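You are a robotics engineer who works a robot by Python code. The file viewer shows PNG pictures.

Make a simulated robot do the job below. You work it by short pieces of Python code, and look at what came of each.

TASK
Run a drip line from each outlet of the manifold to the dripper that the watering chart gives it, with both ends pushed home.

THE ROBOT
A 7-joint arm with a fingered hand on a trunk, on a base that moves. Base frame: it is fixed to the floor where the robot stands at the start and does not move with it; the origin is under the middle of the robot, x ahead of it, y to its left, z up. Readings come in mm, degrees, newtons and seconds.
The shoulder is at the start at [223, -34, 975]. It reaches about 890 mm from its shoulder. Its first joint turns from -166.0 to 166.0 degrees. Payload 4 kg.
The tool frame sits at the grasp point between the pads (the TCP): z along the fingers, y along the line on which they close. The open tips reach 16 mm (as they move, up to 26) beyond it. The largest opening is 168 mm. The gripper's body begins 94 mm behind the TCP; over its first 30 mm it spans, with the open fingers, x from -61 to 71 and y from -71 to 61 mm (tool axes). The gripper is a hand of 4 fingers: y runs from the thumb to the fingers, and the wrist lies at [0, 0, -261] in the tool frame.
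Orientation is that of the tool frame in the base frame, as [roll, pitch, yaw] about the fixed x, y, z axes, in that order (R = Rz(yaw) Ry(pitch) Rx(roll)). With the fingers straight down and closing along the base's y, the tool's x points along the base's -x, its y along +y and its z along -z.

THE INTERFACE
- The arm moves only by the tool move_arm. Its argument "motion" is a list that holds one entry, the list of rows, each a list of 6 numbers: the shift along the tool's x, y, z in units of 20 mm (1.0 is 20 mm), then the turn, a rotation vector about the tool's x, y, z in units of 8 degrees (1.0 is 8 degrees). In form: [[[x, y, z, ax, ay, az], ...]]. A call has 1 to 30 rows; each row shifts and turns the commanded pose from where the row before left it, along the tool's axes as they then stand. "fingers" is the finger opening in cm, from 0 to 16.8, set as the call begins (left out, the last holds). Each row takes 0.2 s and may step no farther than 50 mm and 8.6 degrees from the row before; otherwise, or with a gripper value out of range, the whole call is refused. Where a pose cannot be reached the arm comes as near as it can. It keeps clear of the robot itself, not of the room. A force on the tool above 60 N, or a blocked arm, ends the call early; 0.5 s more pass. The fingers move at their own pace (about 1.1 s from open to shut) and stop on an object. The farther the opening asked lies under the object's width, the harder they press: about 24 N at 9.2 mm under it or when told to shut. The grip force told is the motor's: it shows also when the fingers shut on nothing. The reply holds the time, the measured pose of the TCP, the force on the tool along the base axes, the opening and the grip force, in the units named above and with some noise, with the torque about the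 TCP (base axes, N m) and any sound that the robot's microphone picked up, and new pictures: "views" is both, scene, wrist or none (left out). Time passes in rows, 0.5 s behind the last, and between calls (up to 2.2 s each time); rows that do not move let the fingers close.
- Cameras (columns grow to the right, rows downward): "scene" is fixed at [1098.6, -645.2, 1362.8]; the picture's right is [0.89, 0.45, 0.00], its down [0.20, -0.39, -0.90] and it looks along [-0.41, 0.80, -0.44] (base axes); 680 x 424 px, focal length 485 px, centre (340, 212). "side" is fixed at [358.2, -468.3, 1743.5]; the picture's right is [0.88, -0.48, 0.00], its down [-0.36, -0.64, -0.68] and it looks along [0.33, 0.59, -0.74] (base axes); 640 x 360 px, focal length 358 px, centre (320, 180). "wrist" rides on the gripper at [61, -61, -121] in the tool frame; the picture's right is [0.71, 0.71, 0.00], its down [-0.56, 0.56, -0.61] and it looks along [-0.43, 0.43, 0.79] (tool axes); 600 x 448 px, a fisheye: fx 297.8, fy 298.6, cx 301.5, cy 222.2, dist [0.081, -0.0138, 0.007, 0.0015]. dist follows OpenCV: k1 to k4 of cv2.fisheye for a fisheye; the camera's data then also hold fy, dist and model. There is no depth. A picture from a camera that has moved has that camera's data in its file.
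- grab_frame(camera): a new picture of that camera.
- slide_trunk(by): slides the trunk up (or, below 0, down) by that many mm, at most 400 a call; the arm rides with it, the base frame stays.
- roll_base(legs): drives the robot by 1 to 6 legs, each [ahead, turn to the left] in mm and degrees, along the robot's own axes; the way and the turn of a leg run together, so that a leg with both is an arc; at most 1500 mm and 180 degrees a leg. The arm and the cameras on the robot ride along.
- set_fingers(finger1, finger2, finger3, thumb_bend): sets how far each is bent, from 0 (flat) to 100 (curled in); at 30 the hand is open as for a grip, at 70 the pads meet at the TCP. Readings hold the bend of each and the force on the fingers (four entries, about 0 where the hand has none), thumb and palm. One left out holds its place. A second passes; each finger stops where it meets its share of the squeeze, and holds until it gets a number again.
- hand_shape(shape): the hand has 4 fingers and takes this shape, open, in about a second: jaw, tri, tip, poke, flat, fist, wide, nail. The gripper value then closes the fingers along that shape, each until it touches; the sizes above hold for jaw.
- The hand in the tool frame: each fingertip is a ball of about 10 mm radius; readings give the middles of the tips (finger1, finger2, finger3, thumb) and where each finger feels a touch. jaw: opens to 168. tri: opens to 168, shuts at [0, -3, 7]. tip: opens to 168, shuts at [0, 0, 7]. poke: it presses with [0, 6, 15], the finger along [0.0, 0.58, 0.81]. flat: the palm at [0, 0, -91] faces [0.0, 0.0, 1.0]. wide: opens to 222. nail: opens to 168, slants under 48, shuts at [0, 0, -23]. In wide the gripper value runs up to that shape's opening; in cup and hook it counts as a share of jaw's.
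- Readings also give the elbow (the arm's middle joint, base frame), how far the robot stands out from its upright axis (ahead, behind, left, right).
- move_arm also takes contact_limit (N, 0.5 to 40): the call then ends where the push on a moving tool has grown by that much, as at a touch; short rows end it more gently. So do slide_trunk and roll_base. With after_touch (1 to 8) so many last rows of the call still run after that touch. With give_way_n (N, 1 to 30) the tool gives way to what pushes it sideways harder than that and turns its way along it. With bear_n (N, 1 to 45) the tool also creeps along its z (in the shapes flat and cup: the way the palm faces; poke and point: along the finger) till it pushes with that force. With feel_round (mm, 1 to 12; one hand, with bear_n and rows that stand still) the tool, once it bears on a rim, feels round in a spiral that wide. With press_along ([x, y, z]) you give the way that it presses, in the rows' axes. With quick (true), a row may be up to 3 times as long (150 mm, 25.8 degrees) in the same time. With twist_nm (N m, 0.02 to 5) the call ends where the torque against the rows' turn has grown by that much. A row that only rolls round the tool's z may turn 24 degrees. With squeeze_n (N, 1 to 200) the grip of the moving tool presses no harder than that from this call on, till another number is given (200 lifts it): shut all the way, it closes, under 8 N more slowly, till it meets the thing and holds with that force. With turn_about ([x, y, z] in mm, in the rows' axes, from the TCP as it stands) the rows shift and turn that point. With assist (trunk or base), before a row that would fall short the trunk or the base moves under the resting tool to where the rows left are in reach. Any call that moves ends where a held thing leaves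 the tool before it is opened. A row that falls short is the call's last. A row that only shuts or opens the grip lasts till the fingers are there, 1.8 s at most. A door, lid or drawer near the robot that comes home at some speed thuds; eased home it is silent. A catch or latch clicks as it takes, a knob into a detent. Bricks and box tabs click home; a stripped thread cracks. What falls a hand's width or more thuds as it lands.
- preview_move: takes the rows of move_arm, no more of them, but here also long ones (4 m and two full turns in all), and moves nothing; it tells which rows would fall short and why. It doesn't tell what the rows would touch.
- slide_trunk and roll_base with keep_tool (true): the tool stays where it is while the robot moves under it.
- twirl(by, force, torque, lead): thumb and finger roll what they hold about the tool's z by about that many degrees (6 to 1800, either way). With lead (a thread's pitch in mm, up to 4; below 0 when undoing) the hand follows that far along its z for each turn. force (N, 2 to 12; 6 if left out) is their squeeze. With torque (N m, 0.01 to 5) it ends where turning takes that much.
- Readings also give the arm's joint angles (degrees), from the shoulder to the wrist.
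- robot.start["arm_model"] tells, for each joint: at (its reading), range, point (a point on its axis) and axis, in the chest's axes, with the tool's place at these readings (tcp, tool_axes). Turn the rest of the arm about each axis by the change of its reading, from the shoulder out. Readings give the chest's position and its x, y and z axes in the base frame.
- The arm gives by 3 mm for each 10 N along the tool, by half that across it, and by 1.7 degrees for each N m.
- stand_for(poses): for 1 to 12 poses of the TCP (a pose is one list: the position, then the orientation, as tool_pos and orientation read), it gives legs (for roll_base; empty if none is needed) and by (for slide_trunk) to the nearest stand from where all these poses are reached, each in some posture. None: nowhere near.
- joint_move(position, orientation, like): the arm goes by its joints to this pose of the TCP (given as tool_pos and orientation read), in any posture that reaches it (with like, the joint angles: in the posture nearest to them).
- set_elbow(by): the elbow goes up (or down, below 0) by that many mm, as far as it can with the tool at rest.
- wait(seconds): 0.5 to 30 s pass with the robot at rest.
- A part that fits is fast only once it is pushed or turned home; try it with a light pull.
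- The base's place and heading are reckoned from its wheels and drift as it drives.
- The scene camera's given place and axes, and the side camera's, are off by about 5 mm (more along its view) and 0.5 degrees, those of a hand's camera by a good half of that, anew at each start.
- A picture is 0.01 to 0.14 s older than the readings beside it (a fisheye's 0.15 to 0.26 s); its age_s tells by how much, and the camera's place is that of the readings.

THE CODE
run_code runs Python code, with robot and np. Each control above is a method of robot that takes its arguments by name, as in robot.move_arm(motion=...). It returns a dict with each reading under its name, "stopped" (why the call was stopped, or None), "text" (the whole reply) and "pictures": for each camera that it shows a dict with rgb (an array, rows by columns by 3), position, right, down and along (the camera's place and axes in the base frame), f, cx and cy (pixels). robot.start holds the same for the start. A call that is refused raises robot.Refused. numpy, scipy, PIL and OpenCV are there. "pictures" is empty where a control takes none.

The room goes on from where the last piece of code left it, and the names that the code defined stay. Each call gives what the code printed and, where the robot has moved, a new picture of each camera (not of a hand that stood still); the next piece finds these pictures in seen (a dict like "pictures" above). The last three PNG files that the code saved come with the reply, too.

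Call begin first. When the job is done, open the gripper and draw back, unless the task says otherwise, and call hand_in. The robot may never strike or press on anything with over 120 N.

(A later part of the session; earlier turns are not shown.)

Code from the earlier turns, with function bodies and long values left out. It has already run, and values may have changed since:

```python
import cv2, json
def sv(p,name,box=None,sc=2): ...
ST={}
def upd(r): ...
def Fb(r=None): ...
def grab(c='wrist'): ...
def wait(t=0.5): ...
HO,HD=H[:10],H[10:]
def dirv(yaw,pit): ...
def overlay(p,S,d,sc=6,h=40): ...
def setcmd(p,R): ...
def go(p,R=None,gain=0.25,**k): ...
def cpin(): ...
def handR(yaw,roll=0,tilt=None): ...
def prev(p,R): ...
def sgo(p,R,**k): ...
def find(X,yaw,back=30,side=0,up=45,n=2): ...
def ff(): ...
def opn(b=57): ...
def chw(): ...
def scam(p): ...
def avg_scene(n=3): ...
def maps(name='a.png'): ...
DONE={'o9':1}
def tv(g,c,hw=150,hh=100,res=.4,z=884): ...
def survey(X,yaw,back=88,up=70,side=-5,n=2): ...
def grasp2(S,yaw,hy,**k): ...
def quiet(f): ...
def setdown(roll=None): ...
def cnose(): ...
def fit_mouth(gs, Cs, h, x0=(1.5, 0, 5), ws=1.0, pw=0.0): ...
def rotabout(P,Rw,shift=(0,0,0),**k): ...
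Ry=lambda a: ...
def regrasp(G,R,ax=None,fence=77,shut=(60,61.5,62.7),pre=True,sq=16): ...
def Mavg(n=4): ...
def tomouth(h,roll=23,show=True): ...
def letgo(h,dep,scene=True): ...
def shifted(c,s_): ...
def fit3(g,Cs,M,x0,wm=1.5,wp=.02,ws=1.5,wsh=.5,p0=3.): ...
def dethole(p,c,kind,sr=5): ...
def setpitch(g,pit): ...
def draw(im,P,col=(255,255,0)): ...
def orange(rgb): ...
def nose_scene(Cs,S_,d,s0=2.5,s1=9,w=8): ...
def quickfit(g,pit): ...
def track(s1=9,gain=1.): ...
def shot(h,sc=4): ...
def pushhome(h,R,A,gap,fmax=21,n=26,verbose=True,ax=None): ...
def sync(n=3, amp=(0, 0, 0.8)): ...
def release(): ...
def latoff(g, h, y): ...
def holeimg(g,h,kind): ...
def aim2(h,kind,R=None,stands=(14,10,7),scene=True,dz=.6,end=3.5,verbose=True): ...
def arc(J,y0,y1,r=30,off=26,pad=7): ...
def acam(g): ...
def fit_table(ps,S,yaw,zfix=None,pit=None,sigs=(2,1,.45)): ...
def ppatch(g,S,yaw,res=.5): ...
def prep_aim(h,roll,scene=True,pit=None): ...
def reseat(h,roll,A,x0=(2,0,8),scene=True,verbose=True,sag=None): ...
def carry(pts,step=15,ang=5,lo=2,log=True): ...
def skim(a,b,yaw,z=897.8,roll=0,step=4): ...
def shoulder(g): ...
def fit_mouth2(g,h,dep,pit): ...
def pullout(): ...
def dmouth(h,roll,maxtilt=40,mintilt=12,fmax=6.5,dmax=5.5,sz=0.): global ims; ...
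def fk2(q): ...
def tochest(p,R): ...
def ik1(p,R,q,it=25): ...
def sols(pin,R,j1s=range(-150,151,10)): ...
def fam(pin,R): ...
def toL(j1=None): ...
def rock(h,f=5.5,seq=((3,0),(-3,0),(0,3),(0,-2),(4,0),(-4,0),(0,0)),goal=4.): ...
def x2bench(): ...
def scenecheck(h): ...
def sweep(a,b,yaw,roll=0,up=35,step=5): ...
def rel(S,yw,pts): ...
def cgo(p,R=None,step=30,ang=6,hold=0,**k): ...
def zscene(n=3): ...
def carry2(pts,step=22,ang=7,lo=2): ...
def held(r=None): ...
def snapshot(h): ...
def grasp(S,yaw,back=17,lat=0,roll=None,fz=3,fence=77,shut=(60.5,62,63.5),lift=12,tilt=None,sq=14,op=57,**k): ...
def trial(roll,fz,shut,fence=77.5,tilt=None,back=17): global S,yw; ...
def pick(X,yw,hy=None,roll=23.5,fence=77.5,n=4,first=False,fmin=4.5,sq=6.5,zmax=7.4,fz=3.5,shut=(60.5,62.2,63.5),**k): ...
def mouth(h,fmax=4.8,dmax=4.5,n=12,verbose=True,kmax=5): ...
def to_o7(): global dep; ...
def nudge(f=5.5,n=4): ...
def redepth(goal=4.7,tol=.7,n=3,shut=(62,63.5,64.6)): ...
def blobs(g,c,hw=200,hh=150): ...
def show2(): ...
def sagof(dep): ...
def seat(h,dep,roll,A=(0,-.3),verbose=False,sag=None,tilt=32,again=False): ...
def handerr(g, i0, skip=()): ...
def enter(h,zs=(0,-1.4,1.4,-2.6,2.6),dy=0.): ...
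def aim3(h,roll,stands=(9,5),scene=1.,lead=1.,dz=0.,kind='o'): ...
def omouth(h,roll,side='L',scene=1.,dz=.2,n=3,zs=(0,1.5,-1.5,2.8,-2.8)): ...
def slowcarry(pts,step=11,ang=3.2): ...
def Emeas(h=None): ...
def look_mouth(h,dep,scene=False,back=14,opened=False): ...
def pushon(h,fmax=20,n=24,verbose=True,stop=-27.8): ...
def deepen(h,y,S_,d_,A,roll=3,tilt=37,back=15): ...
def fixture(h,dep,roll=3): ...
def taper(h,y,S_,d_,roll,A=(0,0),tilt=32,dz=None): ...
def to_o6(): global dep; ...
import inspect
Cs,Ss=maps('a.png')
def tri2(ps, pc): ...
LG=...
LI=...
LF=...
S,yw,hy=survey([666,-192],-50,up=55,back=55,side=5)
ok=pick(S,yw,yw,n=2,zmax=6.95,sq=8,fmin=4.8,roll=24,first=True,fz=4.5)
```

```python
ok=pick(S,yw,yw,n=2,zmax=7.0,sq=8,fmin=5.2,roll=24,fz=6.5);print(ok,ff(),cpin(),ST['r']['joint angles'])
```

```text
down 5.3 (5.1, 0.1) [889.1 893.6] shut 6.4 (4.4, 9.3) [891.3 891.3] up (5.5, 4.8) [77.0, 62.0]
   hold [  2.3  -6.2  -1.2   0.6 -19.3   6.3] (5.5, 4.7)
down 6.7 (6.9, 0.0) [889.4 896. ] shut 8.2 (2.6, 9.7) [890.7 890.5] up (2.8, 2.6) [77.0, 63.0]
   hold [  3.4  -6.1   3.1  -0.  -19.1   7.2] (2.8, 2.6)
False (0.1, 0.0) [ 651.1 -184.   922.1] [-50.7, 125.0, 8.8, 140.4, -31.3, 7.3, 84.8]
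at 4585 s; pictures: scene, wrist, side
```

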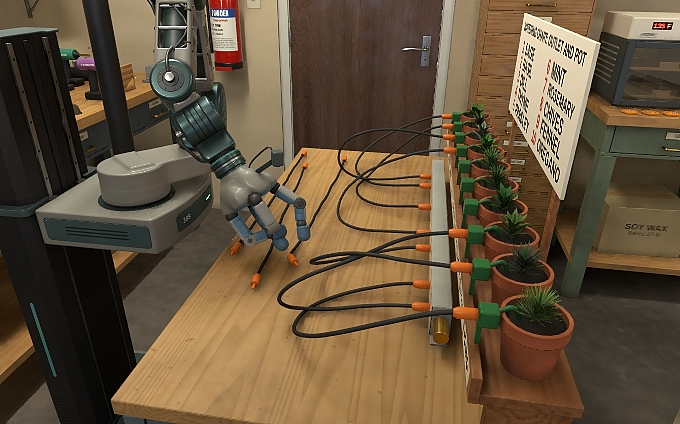

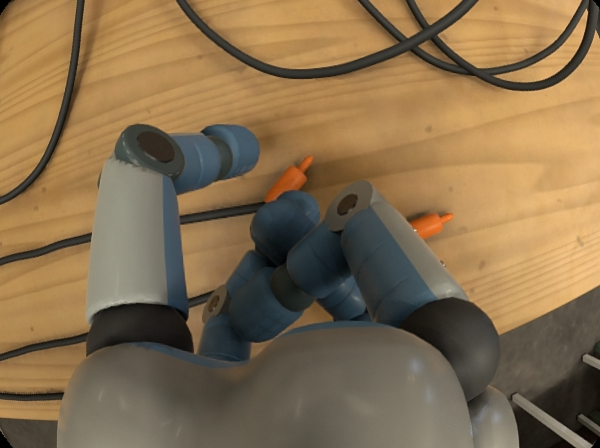

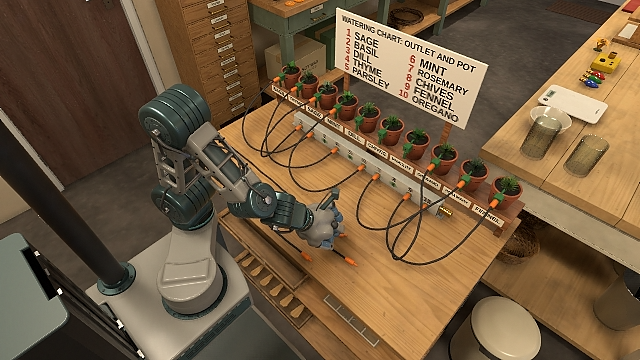

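```python
sweep([622,-232],[[578,-228]],-65)
S,yw,hy=survey([661,-195],-52,up=55,back=55,side=5);sv(ST['P'],'a.png',None,1.5)
ok=pick(S,yw,yw,n=2,zmax=6.95,sq=8,fmin=5,roll=24,fz=4.5);print(ok,ff(),cpin(),ST['r']['joint angles'])
```

```text
thumb z 891.8 892.1
survey [ 662.1 -198.4  886.3] -52.5 0.09 cable {33: np.float64(7.2)} hand yaw -52.5
down 4.9 (5.2, 0.0) [889.3 894.7] shut 6.2 (3.3, 9.5) [890.8 890.1] up (3.9, 3.4) [77.0, 64.0]
   hold [  4.1  -5.    3.2  -0.5 -19.1   6.9] (3.7, 3.5)
down 4.7 (5.4, 0.0) [891.1 896. ] shut 7.4 (4.8, 10.3) [891.3 890.4] up (3.3, 3.2) [76.0, 63.0]
   hold [  3.   -5.7   3.8  -0.3 -18.8   6.8] (3.1, 3.0)
False (0.0, 0.0) [ 651.1 -186.7  921.7] [-54.6, 125.0, 8.2, 140.1, -27.7, 4.4, 91.3]
at 4630 s; pictures: scene, wrist, side, a.png
```

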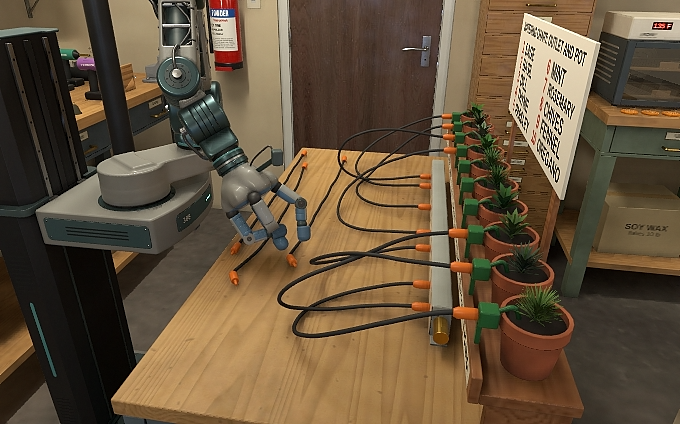

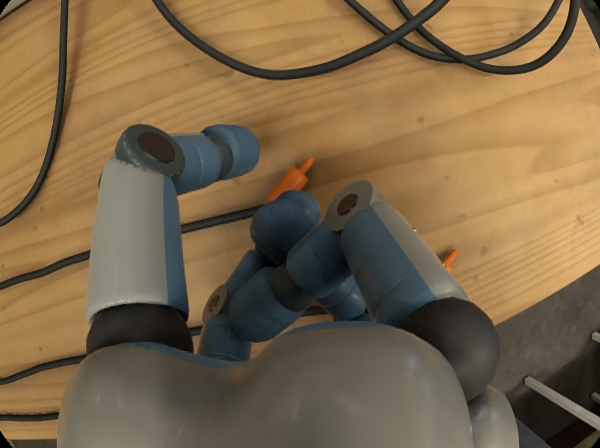

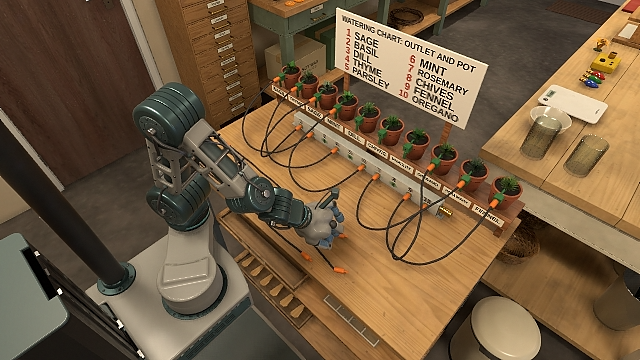

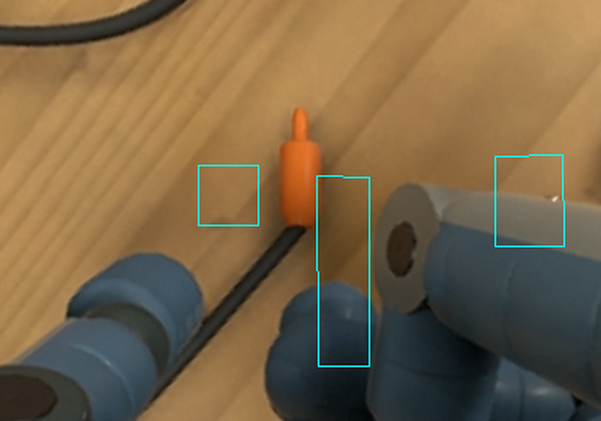

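```python
def pick2(X,yw,hy=None,roll=24,fence=77.5,n=3,first=False,fmin=5.3,sq=8,zmax=7.0,fz=3.5,shut=(60.5,62.2,63.5),**k):
    off=0 if hy is None else hy-yw
    for i in range(n):
        if i or not first: X,yw=quiet(lambda:find(X,yw,n=1))
        G=X-17*dirv(yw,0);y2=yw+off
        ok=grasp(G+17*dirv(y2,0),y2,roll=roll,fence=fence,fz=fz,shut=shut,sq=sq,lift=6,**k)
        if ok:
            M=Mavg(3);print('   hold',M,ff())
            for b in (63.8,64.4):
                if M is not None and M[5]<7.4 and min(ff())<5.8:
                    upd(robot.set_fingers(thumb_bend=b));M=Mavg(3);print('   re',b,M,ff(),ST['r']['bend'][2:])
            if M is not None and min(ff())>fmin-.3*i and (M[1]+M[4])/2<-11.1 and M[5]<zmax+.2*i: return True
        if ST['r']['stopped']: setcmd(ST['p'],ST['R'])
        if ok and min(ff())>1: setdown()
        else: opn(57);go(ST['cp']+[0,0,25])
    return False
ok=pick2([660,-200],-54,n=2);print(ok,ff(),cpin(),ST['r']['joint angles'])
```

```text
down 4.5 (5.3, 0.0) [891.4 895.6] shut 5.8 (3.8, 9.4) [889.7 888.9] up (3.8, 3.4) [77.0, 64.0]
   hold [  4.4  -4.9   2.7   1.1 -18.7   6.6] (3.8, 3.4)
   re 63.8 [  0.8  -6.1   3.1  -0.2 -18.1   7.1] (6.6, 6.1) [77.0, 63.0]
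down 2.6 (3.5, 0.0) [890.9 897. ] shut 3.4 (5.7, 7.8) [891.1 891.6] up (6.2, 6.1) [77.0, 63.0]
   hold [  2.   -6.2   1.8  -0.2 -19.    5.9] (6.4, 6.0)
True (6.4, 6.0) [ 651.5 -189.5  895.6] [-54.2, 124.6, 14.3, 140.3, -27.3, -1.4, 89.0]
at 4662 s; pictures: scene, wrist, side
```

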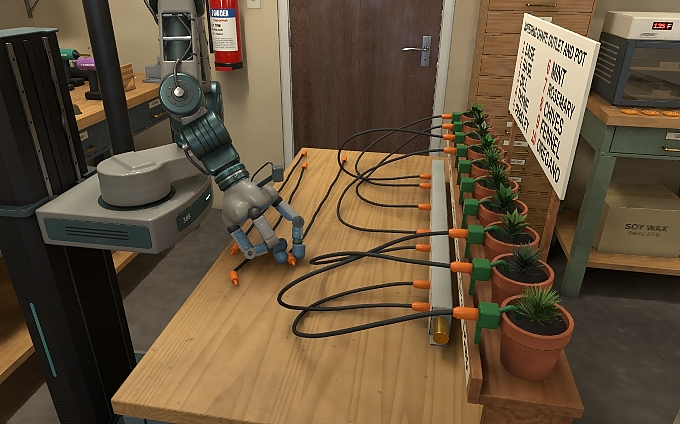

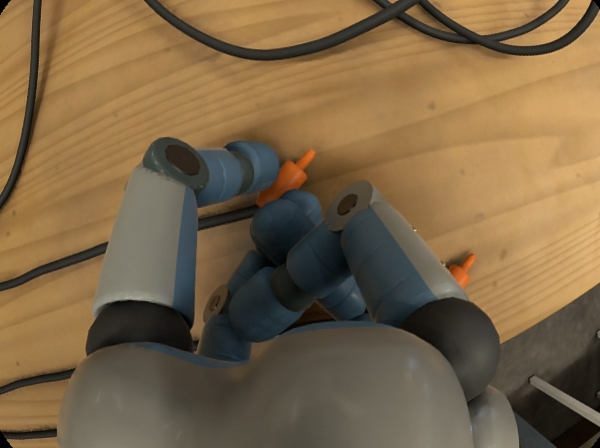

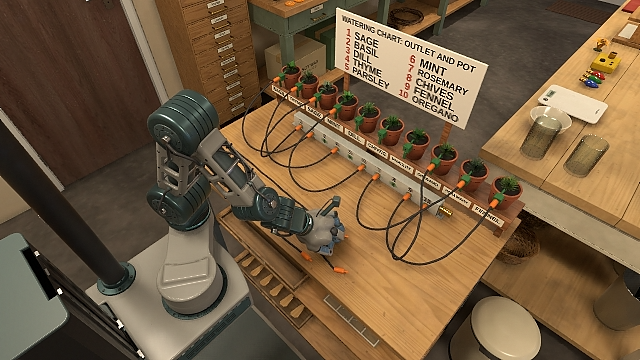

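```python
h=HO[7];print(h)
slowcarry([([654,-180,914],-48,21),([690,-150,928],-26,13),([760,-152,928],-10,9),([820,-183,918],-2,8),([856,h[1],905],1,8)])
print(ff(),Mavg(2),Fb())
```

```text
[ 904.3 -192.3  902.3]
   c -48 (6.5, 6.0) [[2.2, -5.2, 1.7], [0.7, -18.2, 5.6]]
   c -26 (6.2, 6.1) [[1.9, -6.2, 1.5], [0.1, -18.8, 6.2]]
   c -10 (6.2, 5.9) [[1.2, -6.0, 1.3], [0.2, -18.9, 5.3]]
   c -2 (6.1, 5.9) [[2.2, -5.4, 3.2], [-0.7, -19.4, 5.9]]
   c 1 (6.0, 5.9) [[2.4, -6.3, 3.1], [0.8, -19.0, 6.2]]
(6.0, 5.9) [  2.   -6.3   2.6   0.1 -19.4   5.8] [-0.   0.1  0.1]
at 4671 s; pictures: scene, wrist, side
```

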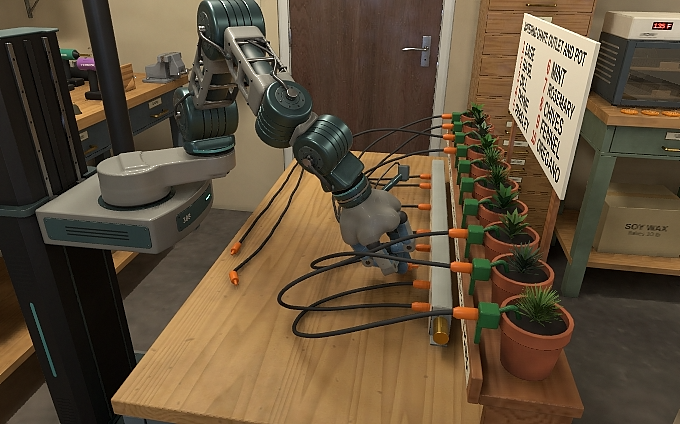

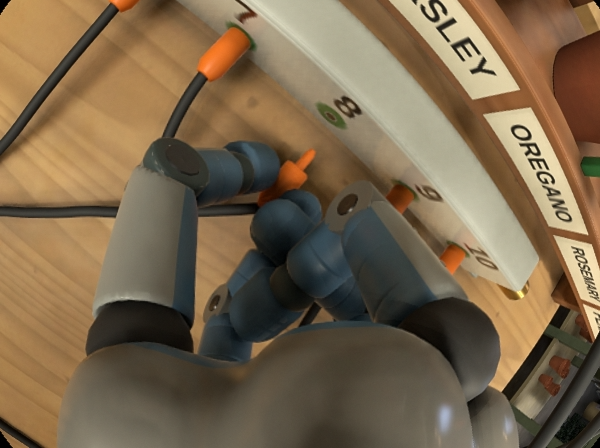

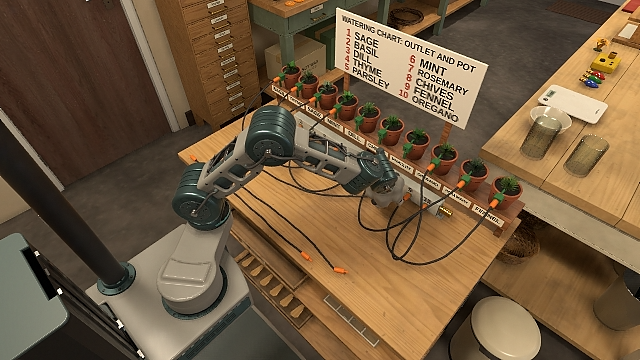

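```python
dep=omouth(h,8,side='R',n=2);print(dep,ff())
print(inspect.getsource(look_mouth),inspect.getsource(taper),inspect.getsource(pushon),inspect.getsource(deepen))
```

```text
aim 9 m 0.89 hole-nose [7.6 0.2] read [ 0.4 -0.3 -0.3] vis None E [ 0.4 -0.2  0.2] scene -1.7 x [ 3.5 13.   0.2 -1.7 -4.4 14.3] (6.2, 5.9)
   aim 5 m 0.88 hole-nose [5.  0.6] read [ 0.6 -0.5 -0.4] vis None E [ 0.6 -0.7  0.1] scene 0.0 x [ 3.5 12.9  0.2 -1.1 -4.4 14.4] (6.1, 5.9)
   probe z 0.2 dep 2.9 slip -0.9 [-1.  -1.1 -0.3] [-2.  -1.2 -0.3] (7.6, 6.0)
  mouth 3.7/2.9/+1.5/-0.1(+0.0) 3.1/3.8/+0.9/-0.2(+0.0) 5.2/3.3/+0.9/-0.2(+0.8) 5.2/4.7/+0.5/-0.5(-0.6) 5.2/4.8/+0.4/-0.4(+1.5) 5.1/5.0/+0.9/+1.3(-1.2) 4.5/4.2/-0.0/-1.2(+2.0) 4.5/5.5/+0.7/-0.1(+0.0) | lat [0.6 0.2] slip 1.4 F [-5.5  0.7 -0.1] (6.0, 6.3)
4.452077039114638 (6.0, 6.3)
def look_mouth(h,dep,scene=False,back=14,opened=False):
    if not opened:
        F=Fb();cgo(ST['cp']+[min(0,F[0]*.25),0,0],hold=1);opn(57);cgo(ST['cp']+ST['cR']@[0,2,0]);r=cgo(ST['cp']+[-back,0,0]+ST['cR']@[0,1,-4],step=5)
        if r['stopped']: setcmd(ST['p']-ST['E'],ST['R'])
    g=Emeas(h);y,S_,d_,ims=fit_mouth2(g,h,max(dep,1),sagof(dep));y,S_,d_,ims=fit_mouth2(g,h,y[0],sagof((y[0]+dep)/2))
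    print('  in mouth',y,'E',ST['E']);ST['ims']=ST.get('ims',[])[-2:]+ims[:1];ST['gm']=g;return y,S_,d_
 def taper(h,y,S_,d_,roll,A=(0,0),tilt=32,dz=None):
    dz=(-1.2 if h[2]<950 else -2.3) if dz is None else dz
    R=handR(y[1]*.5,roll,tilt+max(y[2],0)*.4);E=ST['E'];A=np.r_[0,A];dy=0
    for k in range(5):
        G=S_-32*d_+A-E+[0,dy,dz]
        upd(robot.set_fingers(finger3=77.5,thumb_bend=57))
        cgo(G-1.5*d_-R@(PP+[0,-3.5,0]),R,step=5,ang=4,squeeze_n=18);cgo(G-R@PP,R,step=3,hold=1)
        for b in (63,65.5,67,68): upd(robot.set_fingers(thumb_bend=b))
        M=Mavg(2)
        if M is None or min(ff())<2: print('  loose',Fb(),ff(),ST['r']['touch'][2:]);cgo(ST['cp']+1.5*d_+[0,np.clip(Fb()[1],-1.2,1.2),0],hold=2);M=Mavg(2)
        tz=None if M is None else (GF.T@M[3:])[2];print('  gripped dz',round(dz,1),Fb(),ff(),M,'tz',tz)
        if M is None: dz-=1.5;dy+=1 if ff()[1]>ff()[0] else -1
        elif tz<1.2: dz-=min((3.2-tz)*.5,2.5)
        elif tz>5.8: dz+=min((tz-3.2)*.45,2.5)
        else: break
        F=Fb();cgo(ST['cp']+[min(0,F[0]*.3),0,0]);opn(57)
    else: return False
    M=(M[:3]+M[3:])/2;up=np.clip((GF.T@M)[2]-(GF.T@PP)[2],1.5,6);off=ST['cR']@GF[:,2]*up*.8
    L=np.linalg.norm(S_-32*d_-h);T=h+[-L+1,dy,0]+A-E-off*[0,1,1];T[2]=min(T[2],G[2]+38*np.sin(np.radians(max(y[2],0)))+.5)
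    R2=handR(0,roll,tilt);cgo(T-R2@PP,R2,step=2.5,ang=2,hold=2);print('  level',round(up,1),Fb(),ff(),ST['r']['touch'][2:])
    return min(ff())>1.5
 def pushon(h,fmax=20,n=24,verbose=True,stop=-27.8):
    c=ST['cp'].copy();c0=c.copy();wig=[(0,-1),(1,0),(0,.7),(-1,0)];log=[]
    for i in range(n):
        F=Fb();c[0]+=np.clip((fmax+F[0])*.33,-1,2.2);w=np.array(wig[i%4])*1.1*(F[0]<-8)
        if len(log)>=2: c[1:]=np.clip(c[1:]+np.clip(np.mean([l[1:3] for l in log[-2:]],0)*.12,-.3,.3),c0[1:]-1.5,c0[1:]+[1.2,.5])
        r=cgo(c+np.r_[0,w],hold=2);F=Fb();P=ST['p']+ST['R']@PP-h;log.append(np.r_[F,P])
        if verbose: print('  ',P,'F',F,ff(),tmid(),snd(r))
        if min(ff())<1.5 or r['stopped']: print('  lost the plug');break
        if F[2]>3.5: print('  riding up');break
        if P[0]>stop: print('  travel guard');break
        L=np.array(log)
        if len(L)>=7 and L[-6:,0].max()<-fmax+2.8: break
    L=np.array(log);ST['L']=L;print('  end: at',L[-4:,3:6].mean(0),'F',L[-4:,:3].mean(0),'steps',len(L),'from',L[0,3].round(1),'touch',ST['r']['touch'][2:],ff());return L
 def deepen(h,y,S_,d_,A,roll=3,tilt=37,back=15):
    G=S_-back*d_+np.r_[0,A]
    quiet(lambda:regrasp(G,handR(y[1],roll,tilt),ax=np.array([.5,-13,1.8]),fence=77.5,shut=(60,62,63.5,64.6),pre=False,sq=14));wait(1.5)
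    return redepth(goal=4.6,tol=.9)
at 4681 s; pictures: scene, wrist, side, a.png
```

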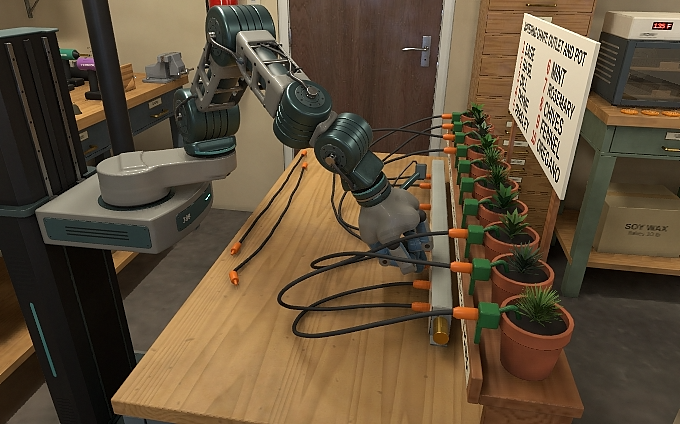

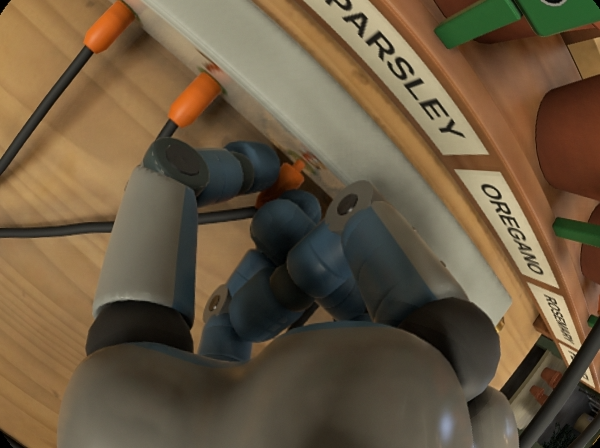

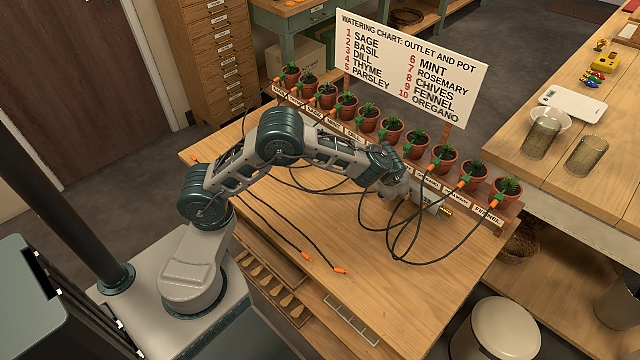

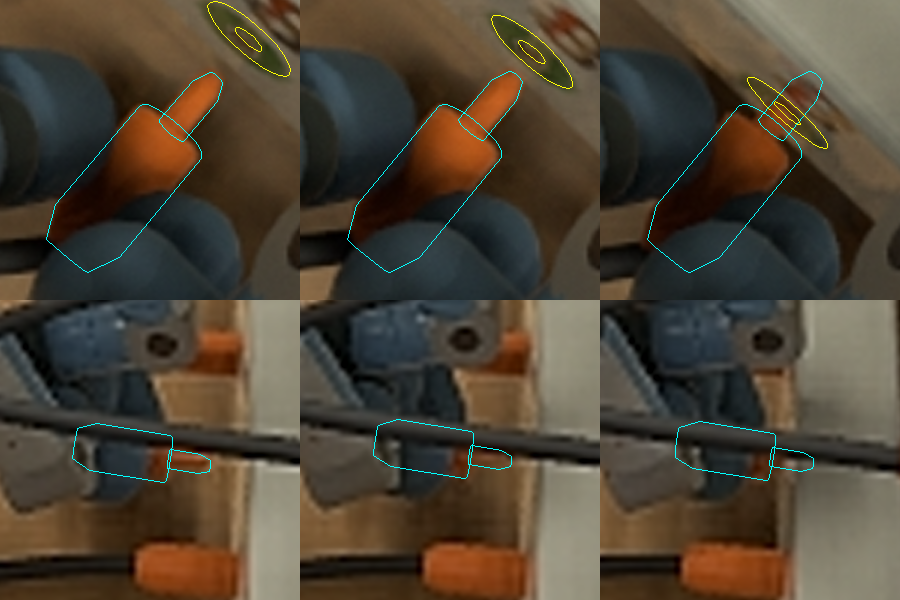

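```python
seat(h,dep-.3,8,sag=2);show2()
```

```text
in mouth [ 6.1 -1.5  4.2 -3.4 -1.1] E [1.2 0.1 0. ]
  gripped dz -1.2 [-2.3  0.2  0.2] (3.9, 4.6) [  7.   -4.3  -2.    5.9 -11.3   5. ] tz 3.167860753966377
  level 3.8 [-5.6  0.7  0.2] (3.7, 5.0) [[6.8, -4.2, -2.6], [5.6, -11.7, 5.6]]
  end: at [-30.8   0.4  -4.3] F [-20.4   2.6  -0.3] steps 13 from -38.3 touch [[4.6, -4.4, -1.4], [4.2, -12.7, 4.6]] (11.7, 12.5)
at 4709 s; pictures: scene, wrist, side, a.png
```

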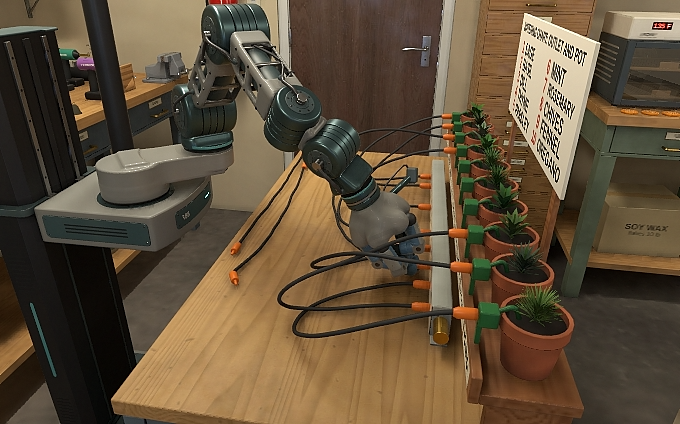

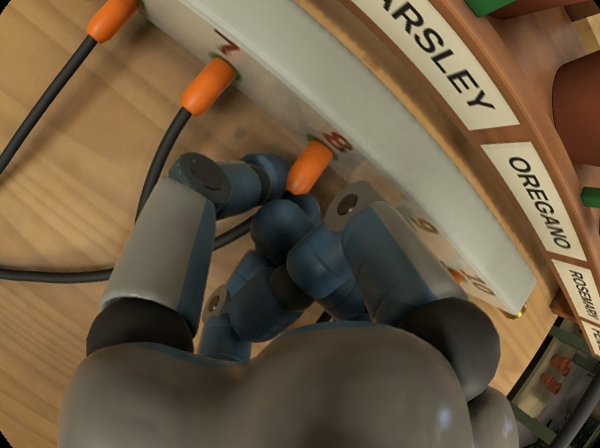

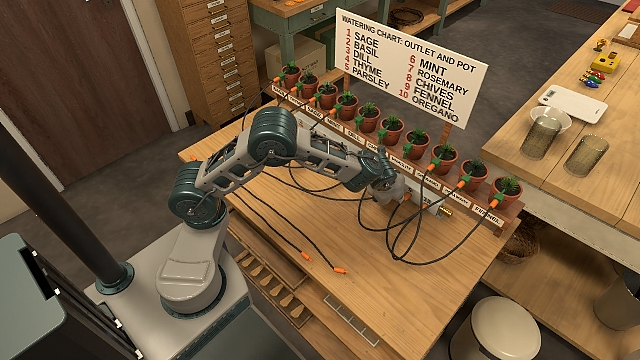

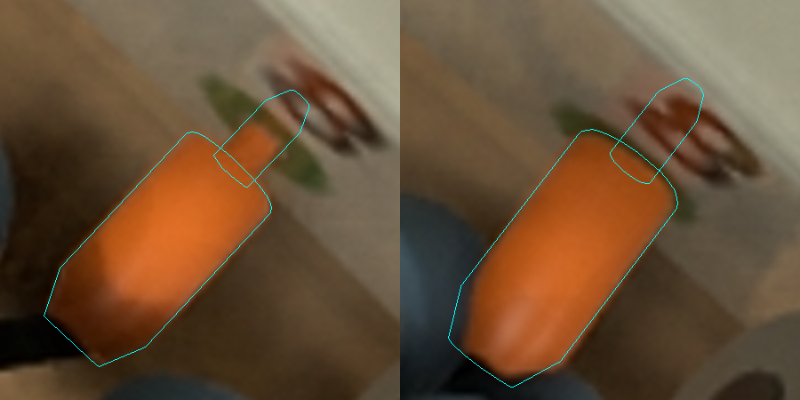

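```python
DONE['o8']=1;release()
go(ST['cp']+[-25,10,50]);go(ST['cp']+[-40,40,90])
sgo([740,100,1120],handR(10,15))
sgo([760,380,1110],handR(10,15));Cs,Ss=maps('a.png')
Cs=scam(avg_scene(3));sv(np.hstack([cv2.resize(x,(400,400)) for x in (overlay(Cs,h,dirv(0,0),8,20),overlay(Cs,HO[8],dirv(0,0),8,20))]),'b.png',None,1)
```

```text
at 4720 s; pictures: scene, wrist, side, a.png, b.png
```

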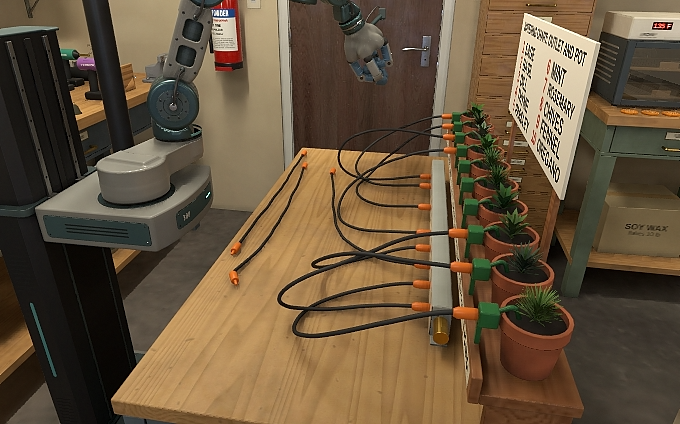

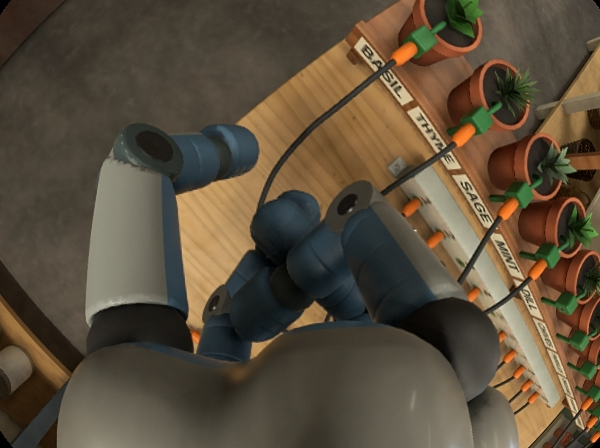

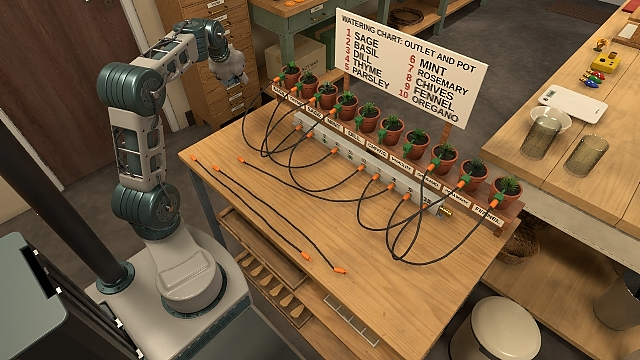

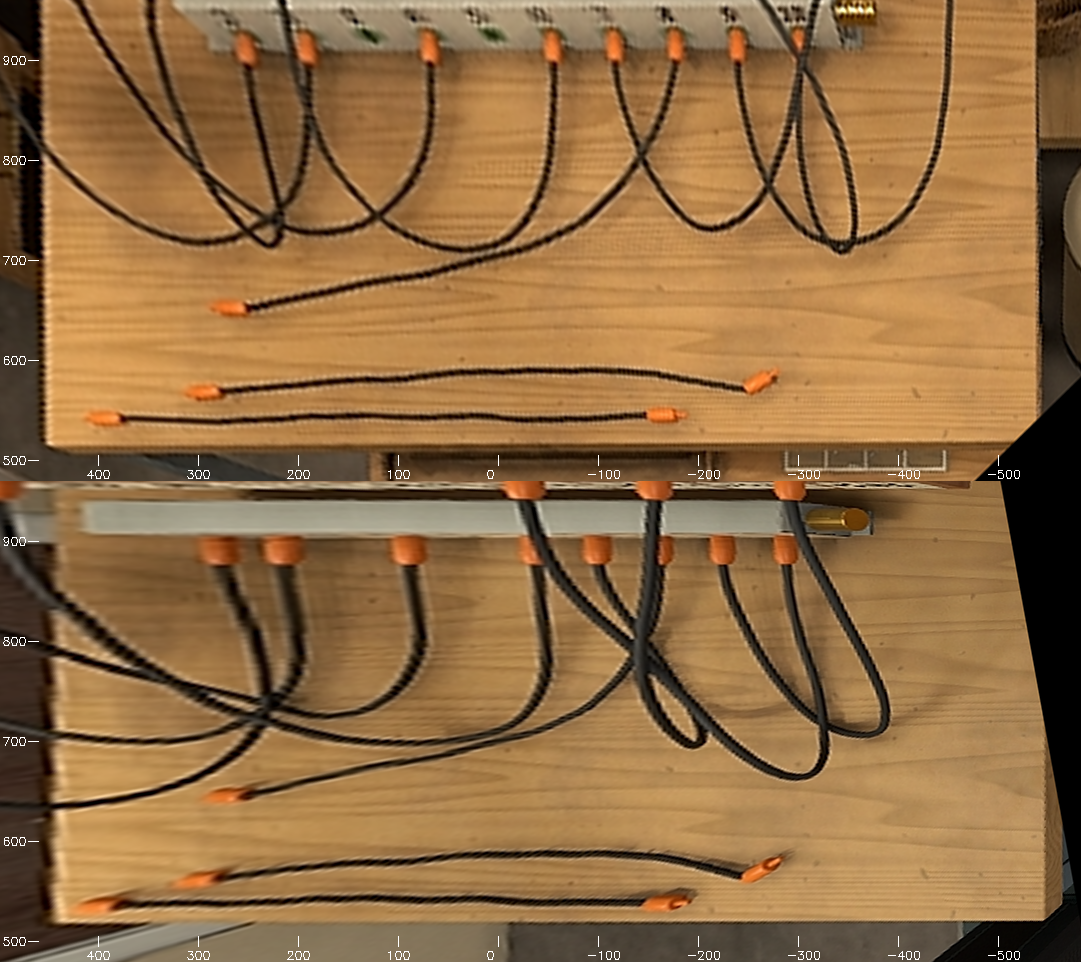

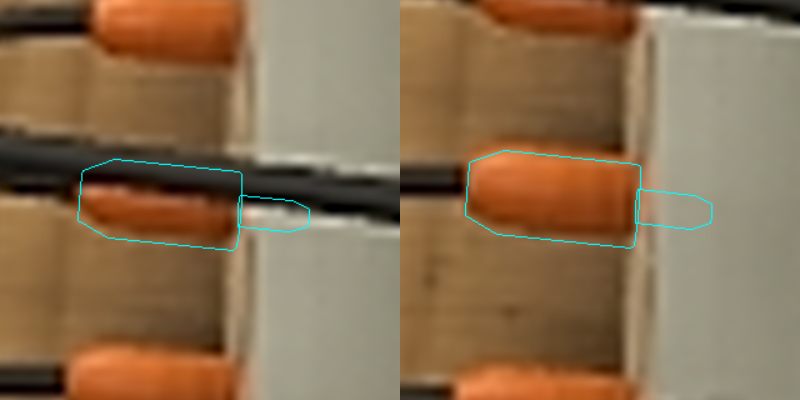

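```python
sgo([650,300,1080],handR(10,10));sgo([620,230,990],handR(10,10));wait(.5);g=grab();print(blobs(g,[620,280],100,90));a_=tv(g,[650,230],130,120,.5)
sv(a_,'a.png',None,1)
```

```text
[(array([649. , 273.9]), np.float64(88.91048061420572), np.int32(1184))]
at 4723 s; pictures: scene, wrist, side, a.png
```

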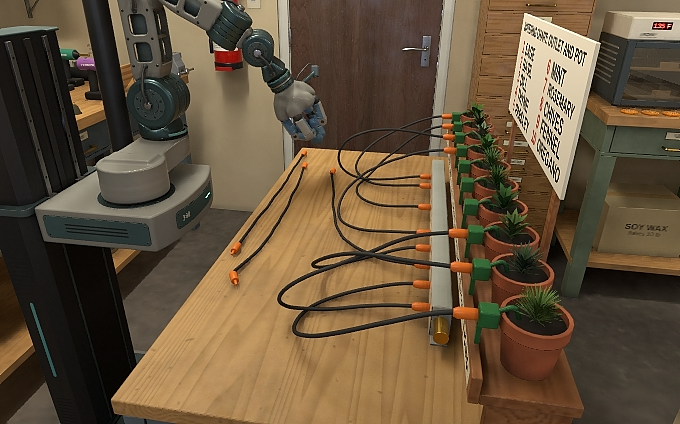

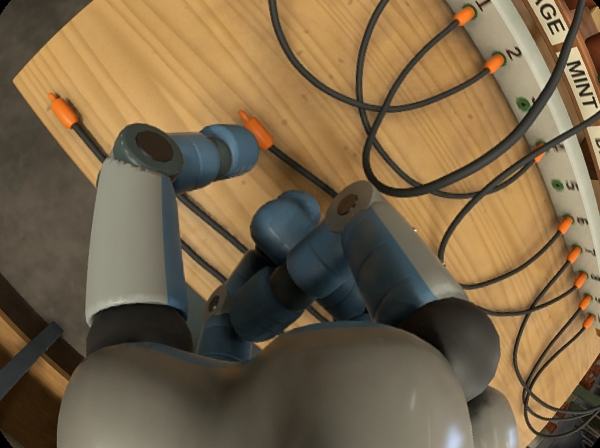

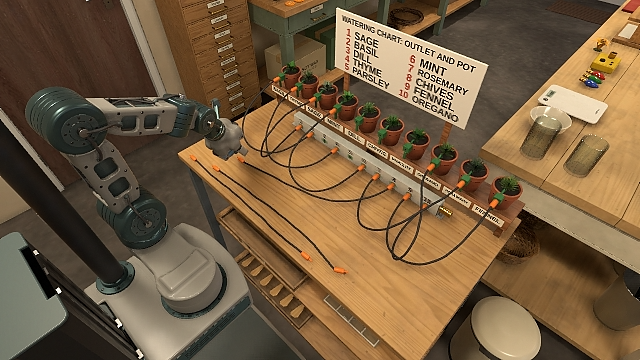

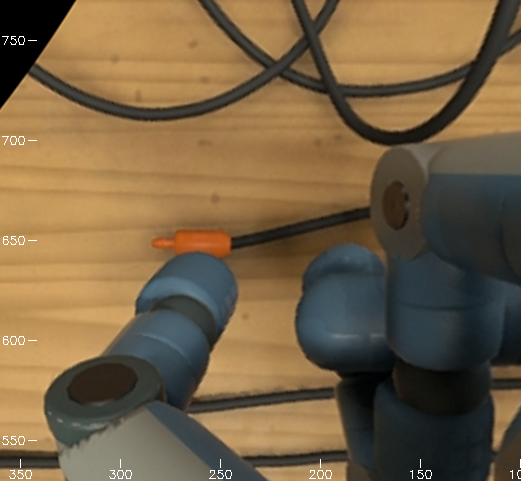

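```python
sweep([680,208],[[634,200]],0)
sgo([600,225,990],handR(10,10));wait(.5);g=grab();print(blobs(g,[620,280],100,90));sv(tv(g,[650,230],130,120,.5),'a.png',None,1)
```

```text
thumb z 896.2 894
[]
at 4732 s; pictures: scene, wrist, side, a.png
```

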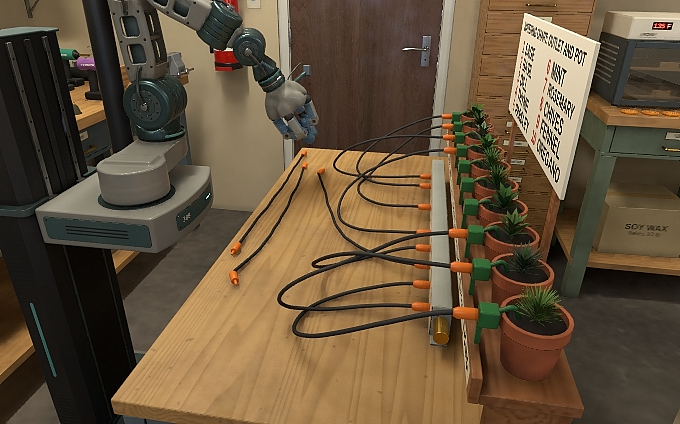

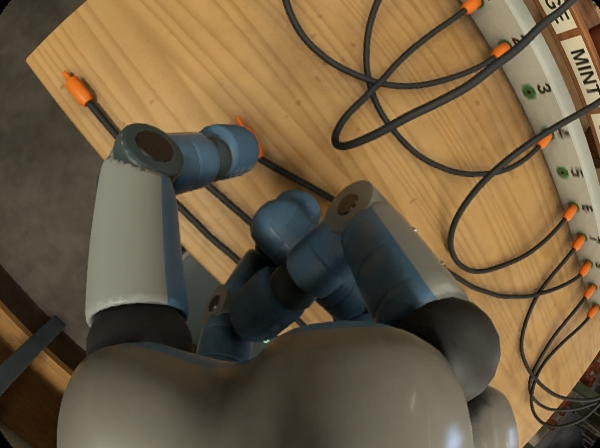

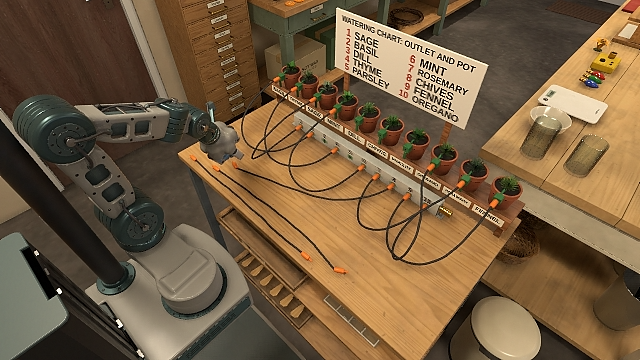

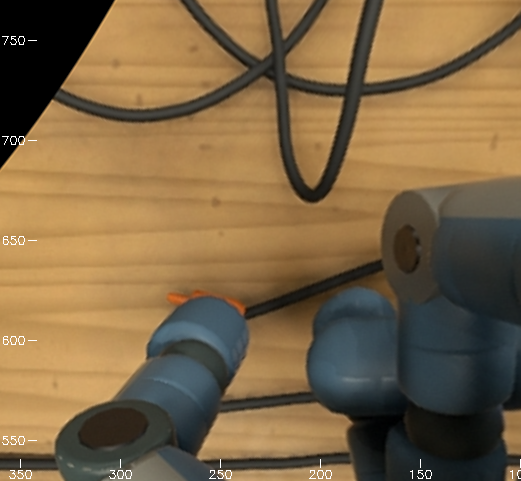

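```python
sgo([620,330,1080],handR(10,10));sgo([760,420,1130],handR(10,15));Cs,Ss=maps('a.png')
Cs=scam(avg_scene(3));sv(np.hstack([cv2.resize(x,(300,300)) for x in [overlay(Cs,q,dirv(0,0),8,20) for q in (HO[0],HO[1],HD[2],HD[3])]]),'b.png',None,1)
```

```text
Traceback (most recent call last):
  File "code291", line 1, in <module>
    sgo([620,330,1080],handR(10,10));sgo([760,420,1130],handR(10,15));Cs,Ss=maps('a.png')
    ~~~^^^^^^^^^^^^^^^^^^^^^^^^^^^^^
  File "code43", line 8, in sgo
    if not t.startswith('every row'): raise Exception('reach: '+t)
                                      ^^^^^^^^^^^^^^^^^^^^^^^^^^^^
Exception: reach: would fall short: row 1, 2, 3 (row 1: the arm would meet the robot's body; short by 38.0 mm and 0.0 degrees; another posture of the arm reaches the last pose; with assist the robot looks for a place from which the rows are in reach)
at 4732 s; pictures: scene, wrist, side
```

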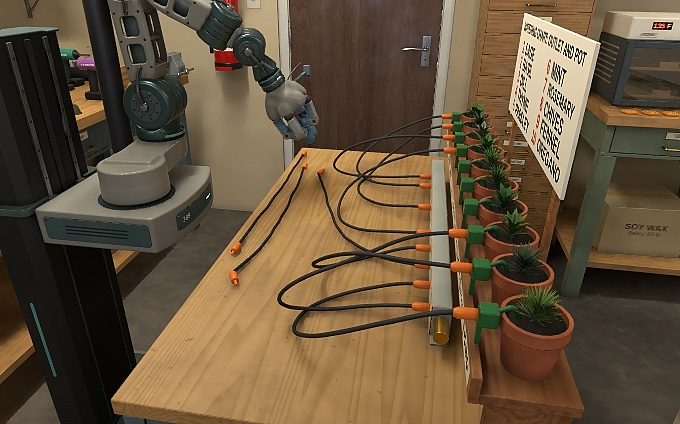

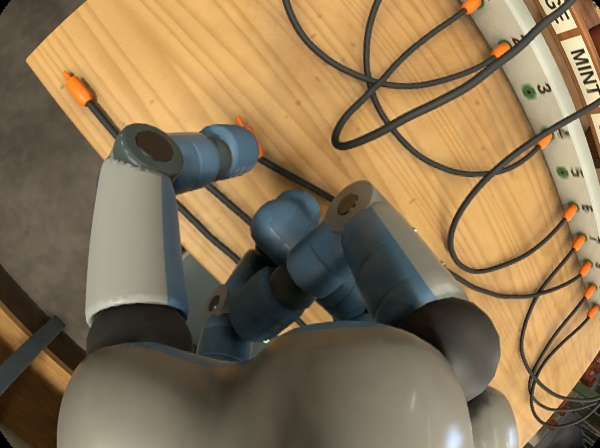

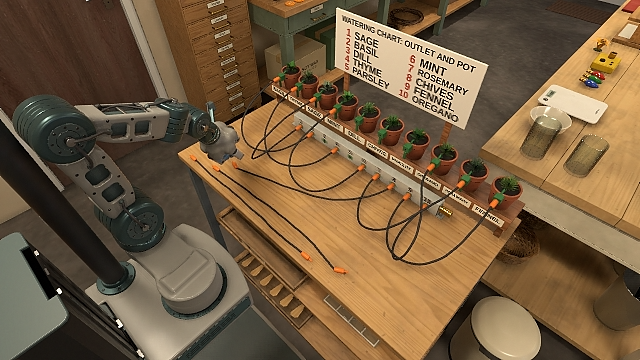

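```python
print(ST['r']['joint angles'])
for p_ in ([620,230,1080],[680,230,1090],[760,300,1120]): print(p_,prev(np.array(p_,float),handR(10,10))[:90])
sgo([620,225,1075],handR(10,10));sgo([760,300,1130],handR(10,15));sgo([760,420,1130],handR(10,15));print(ST['r']['joint angles']);Cs,Ss=maps('a.png')
Cs=scam(avg_scene(3));sv(np.hstack([cv2.resize(x,(300,300)) for x in [overlay(Cs,q,dirv(0,0),8,20) for q in (HO[0],HO[1],HD[2],HD[3])]]),'b.png',None,1)
```

```text
[-95.3, 91.4, -13.1, 139.8, -12.2, 23.4, 95.4]
[620, 230, 1080] would fall short: row 1, 2 (row 1: the arm would meet the robot's body; short by 44.0 mm a
[680, 230, 1090] every row is in reach
[760, 300, 1120] every row is in reach
Traceback (most recent call last):
  File "code292", line 3, in <module>
    sgo([620,225,1075],handR(10,10));sgo([760,300,1130],handR(10,15));sgo([760,420,1130],handR(10,15));print(ST['r']['joint angles']);Cs,Ss=maps('a.png')
    ~~~^^^^^^^^^^^^^^^^^^^^^^^^^^^^^
  File "code43", line 8, in sgo
    if not t.startswith('every row'): raise Exception('reach: '+t)
                                      ^^^^^^^^^^^^^^^^^^^^^^^^^^^^
Exception: reach: would fall short: row 1, 2 (row 1: the arm would meet the robot's body; short by 42.0 mm and 0.0 degrees; another posture of the arm reaches the last pose; with assist the robot looks for a place from which the rows are in reach)
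at 4732 s; pictures: scene, wrist, side
```

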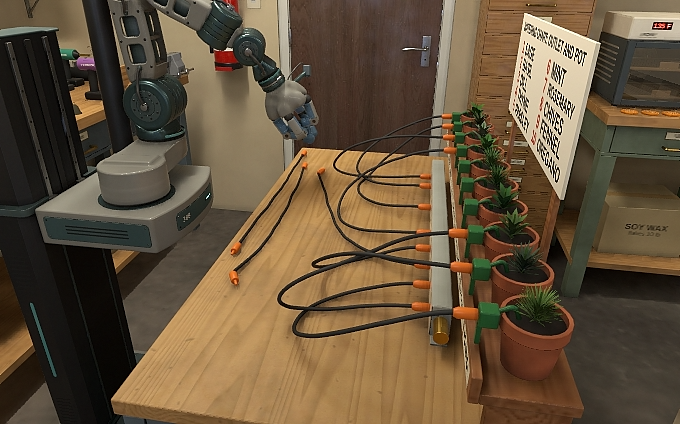

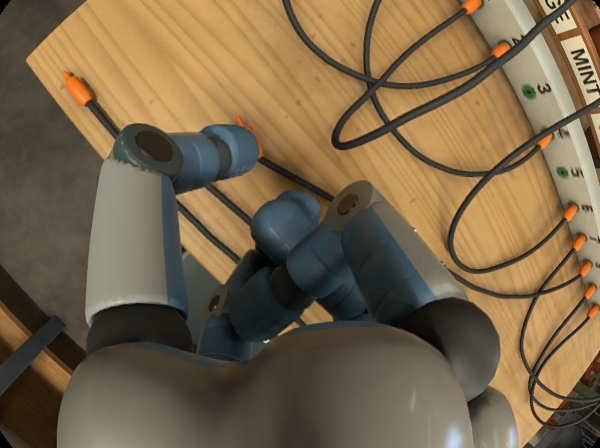

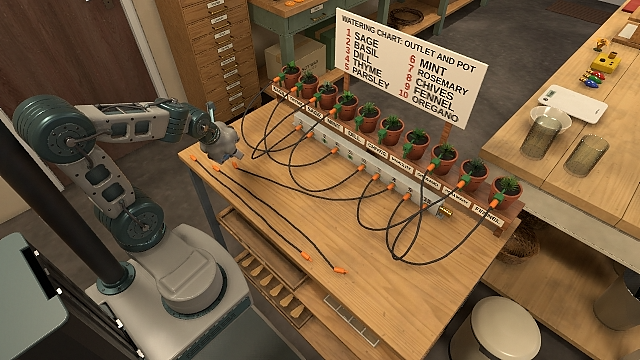

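```python
sgo([680,230,1090],handR(10,10));sgo([760,300,1130],handR(10,15));sgo([760,420,1130],handR(10,15));print(ST['r']['joint angles']);Cs,Ss=maps('a.png')
Cs=scam(avg_scene(3));sv(np.hstack([cv2.resize(x,(300,300)) for x in [overlay(Cs,q,dirv(0,0),8,20) for q in (HO[0],HO[1],HD[2],HD[3])]]),'b.png',None,1)
```

```text
[-81.8, 52.0, 19.1, 74.3, -2.8, 53.4, 117.8]
at 4736 s; pictures: scene, wrist, side, a.png, b.png
```

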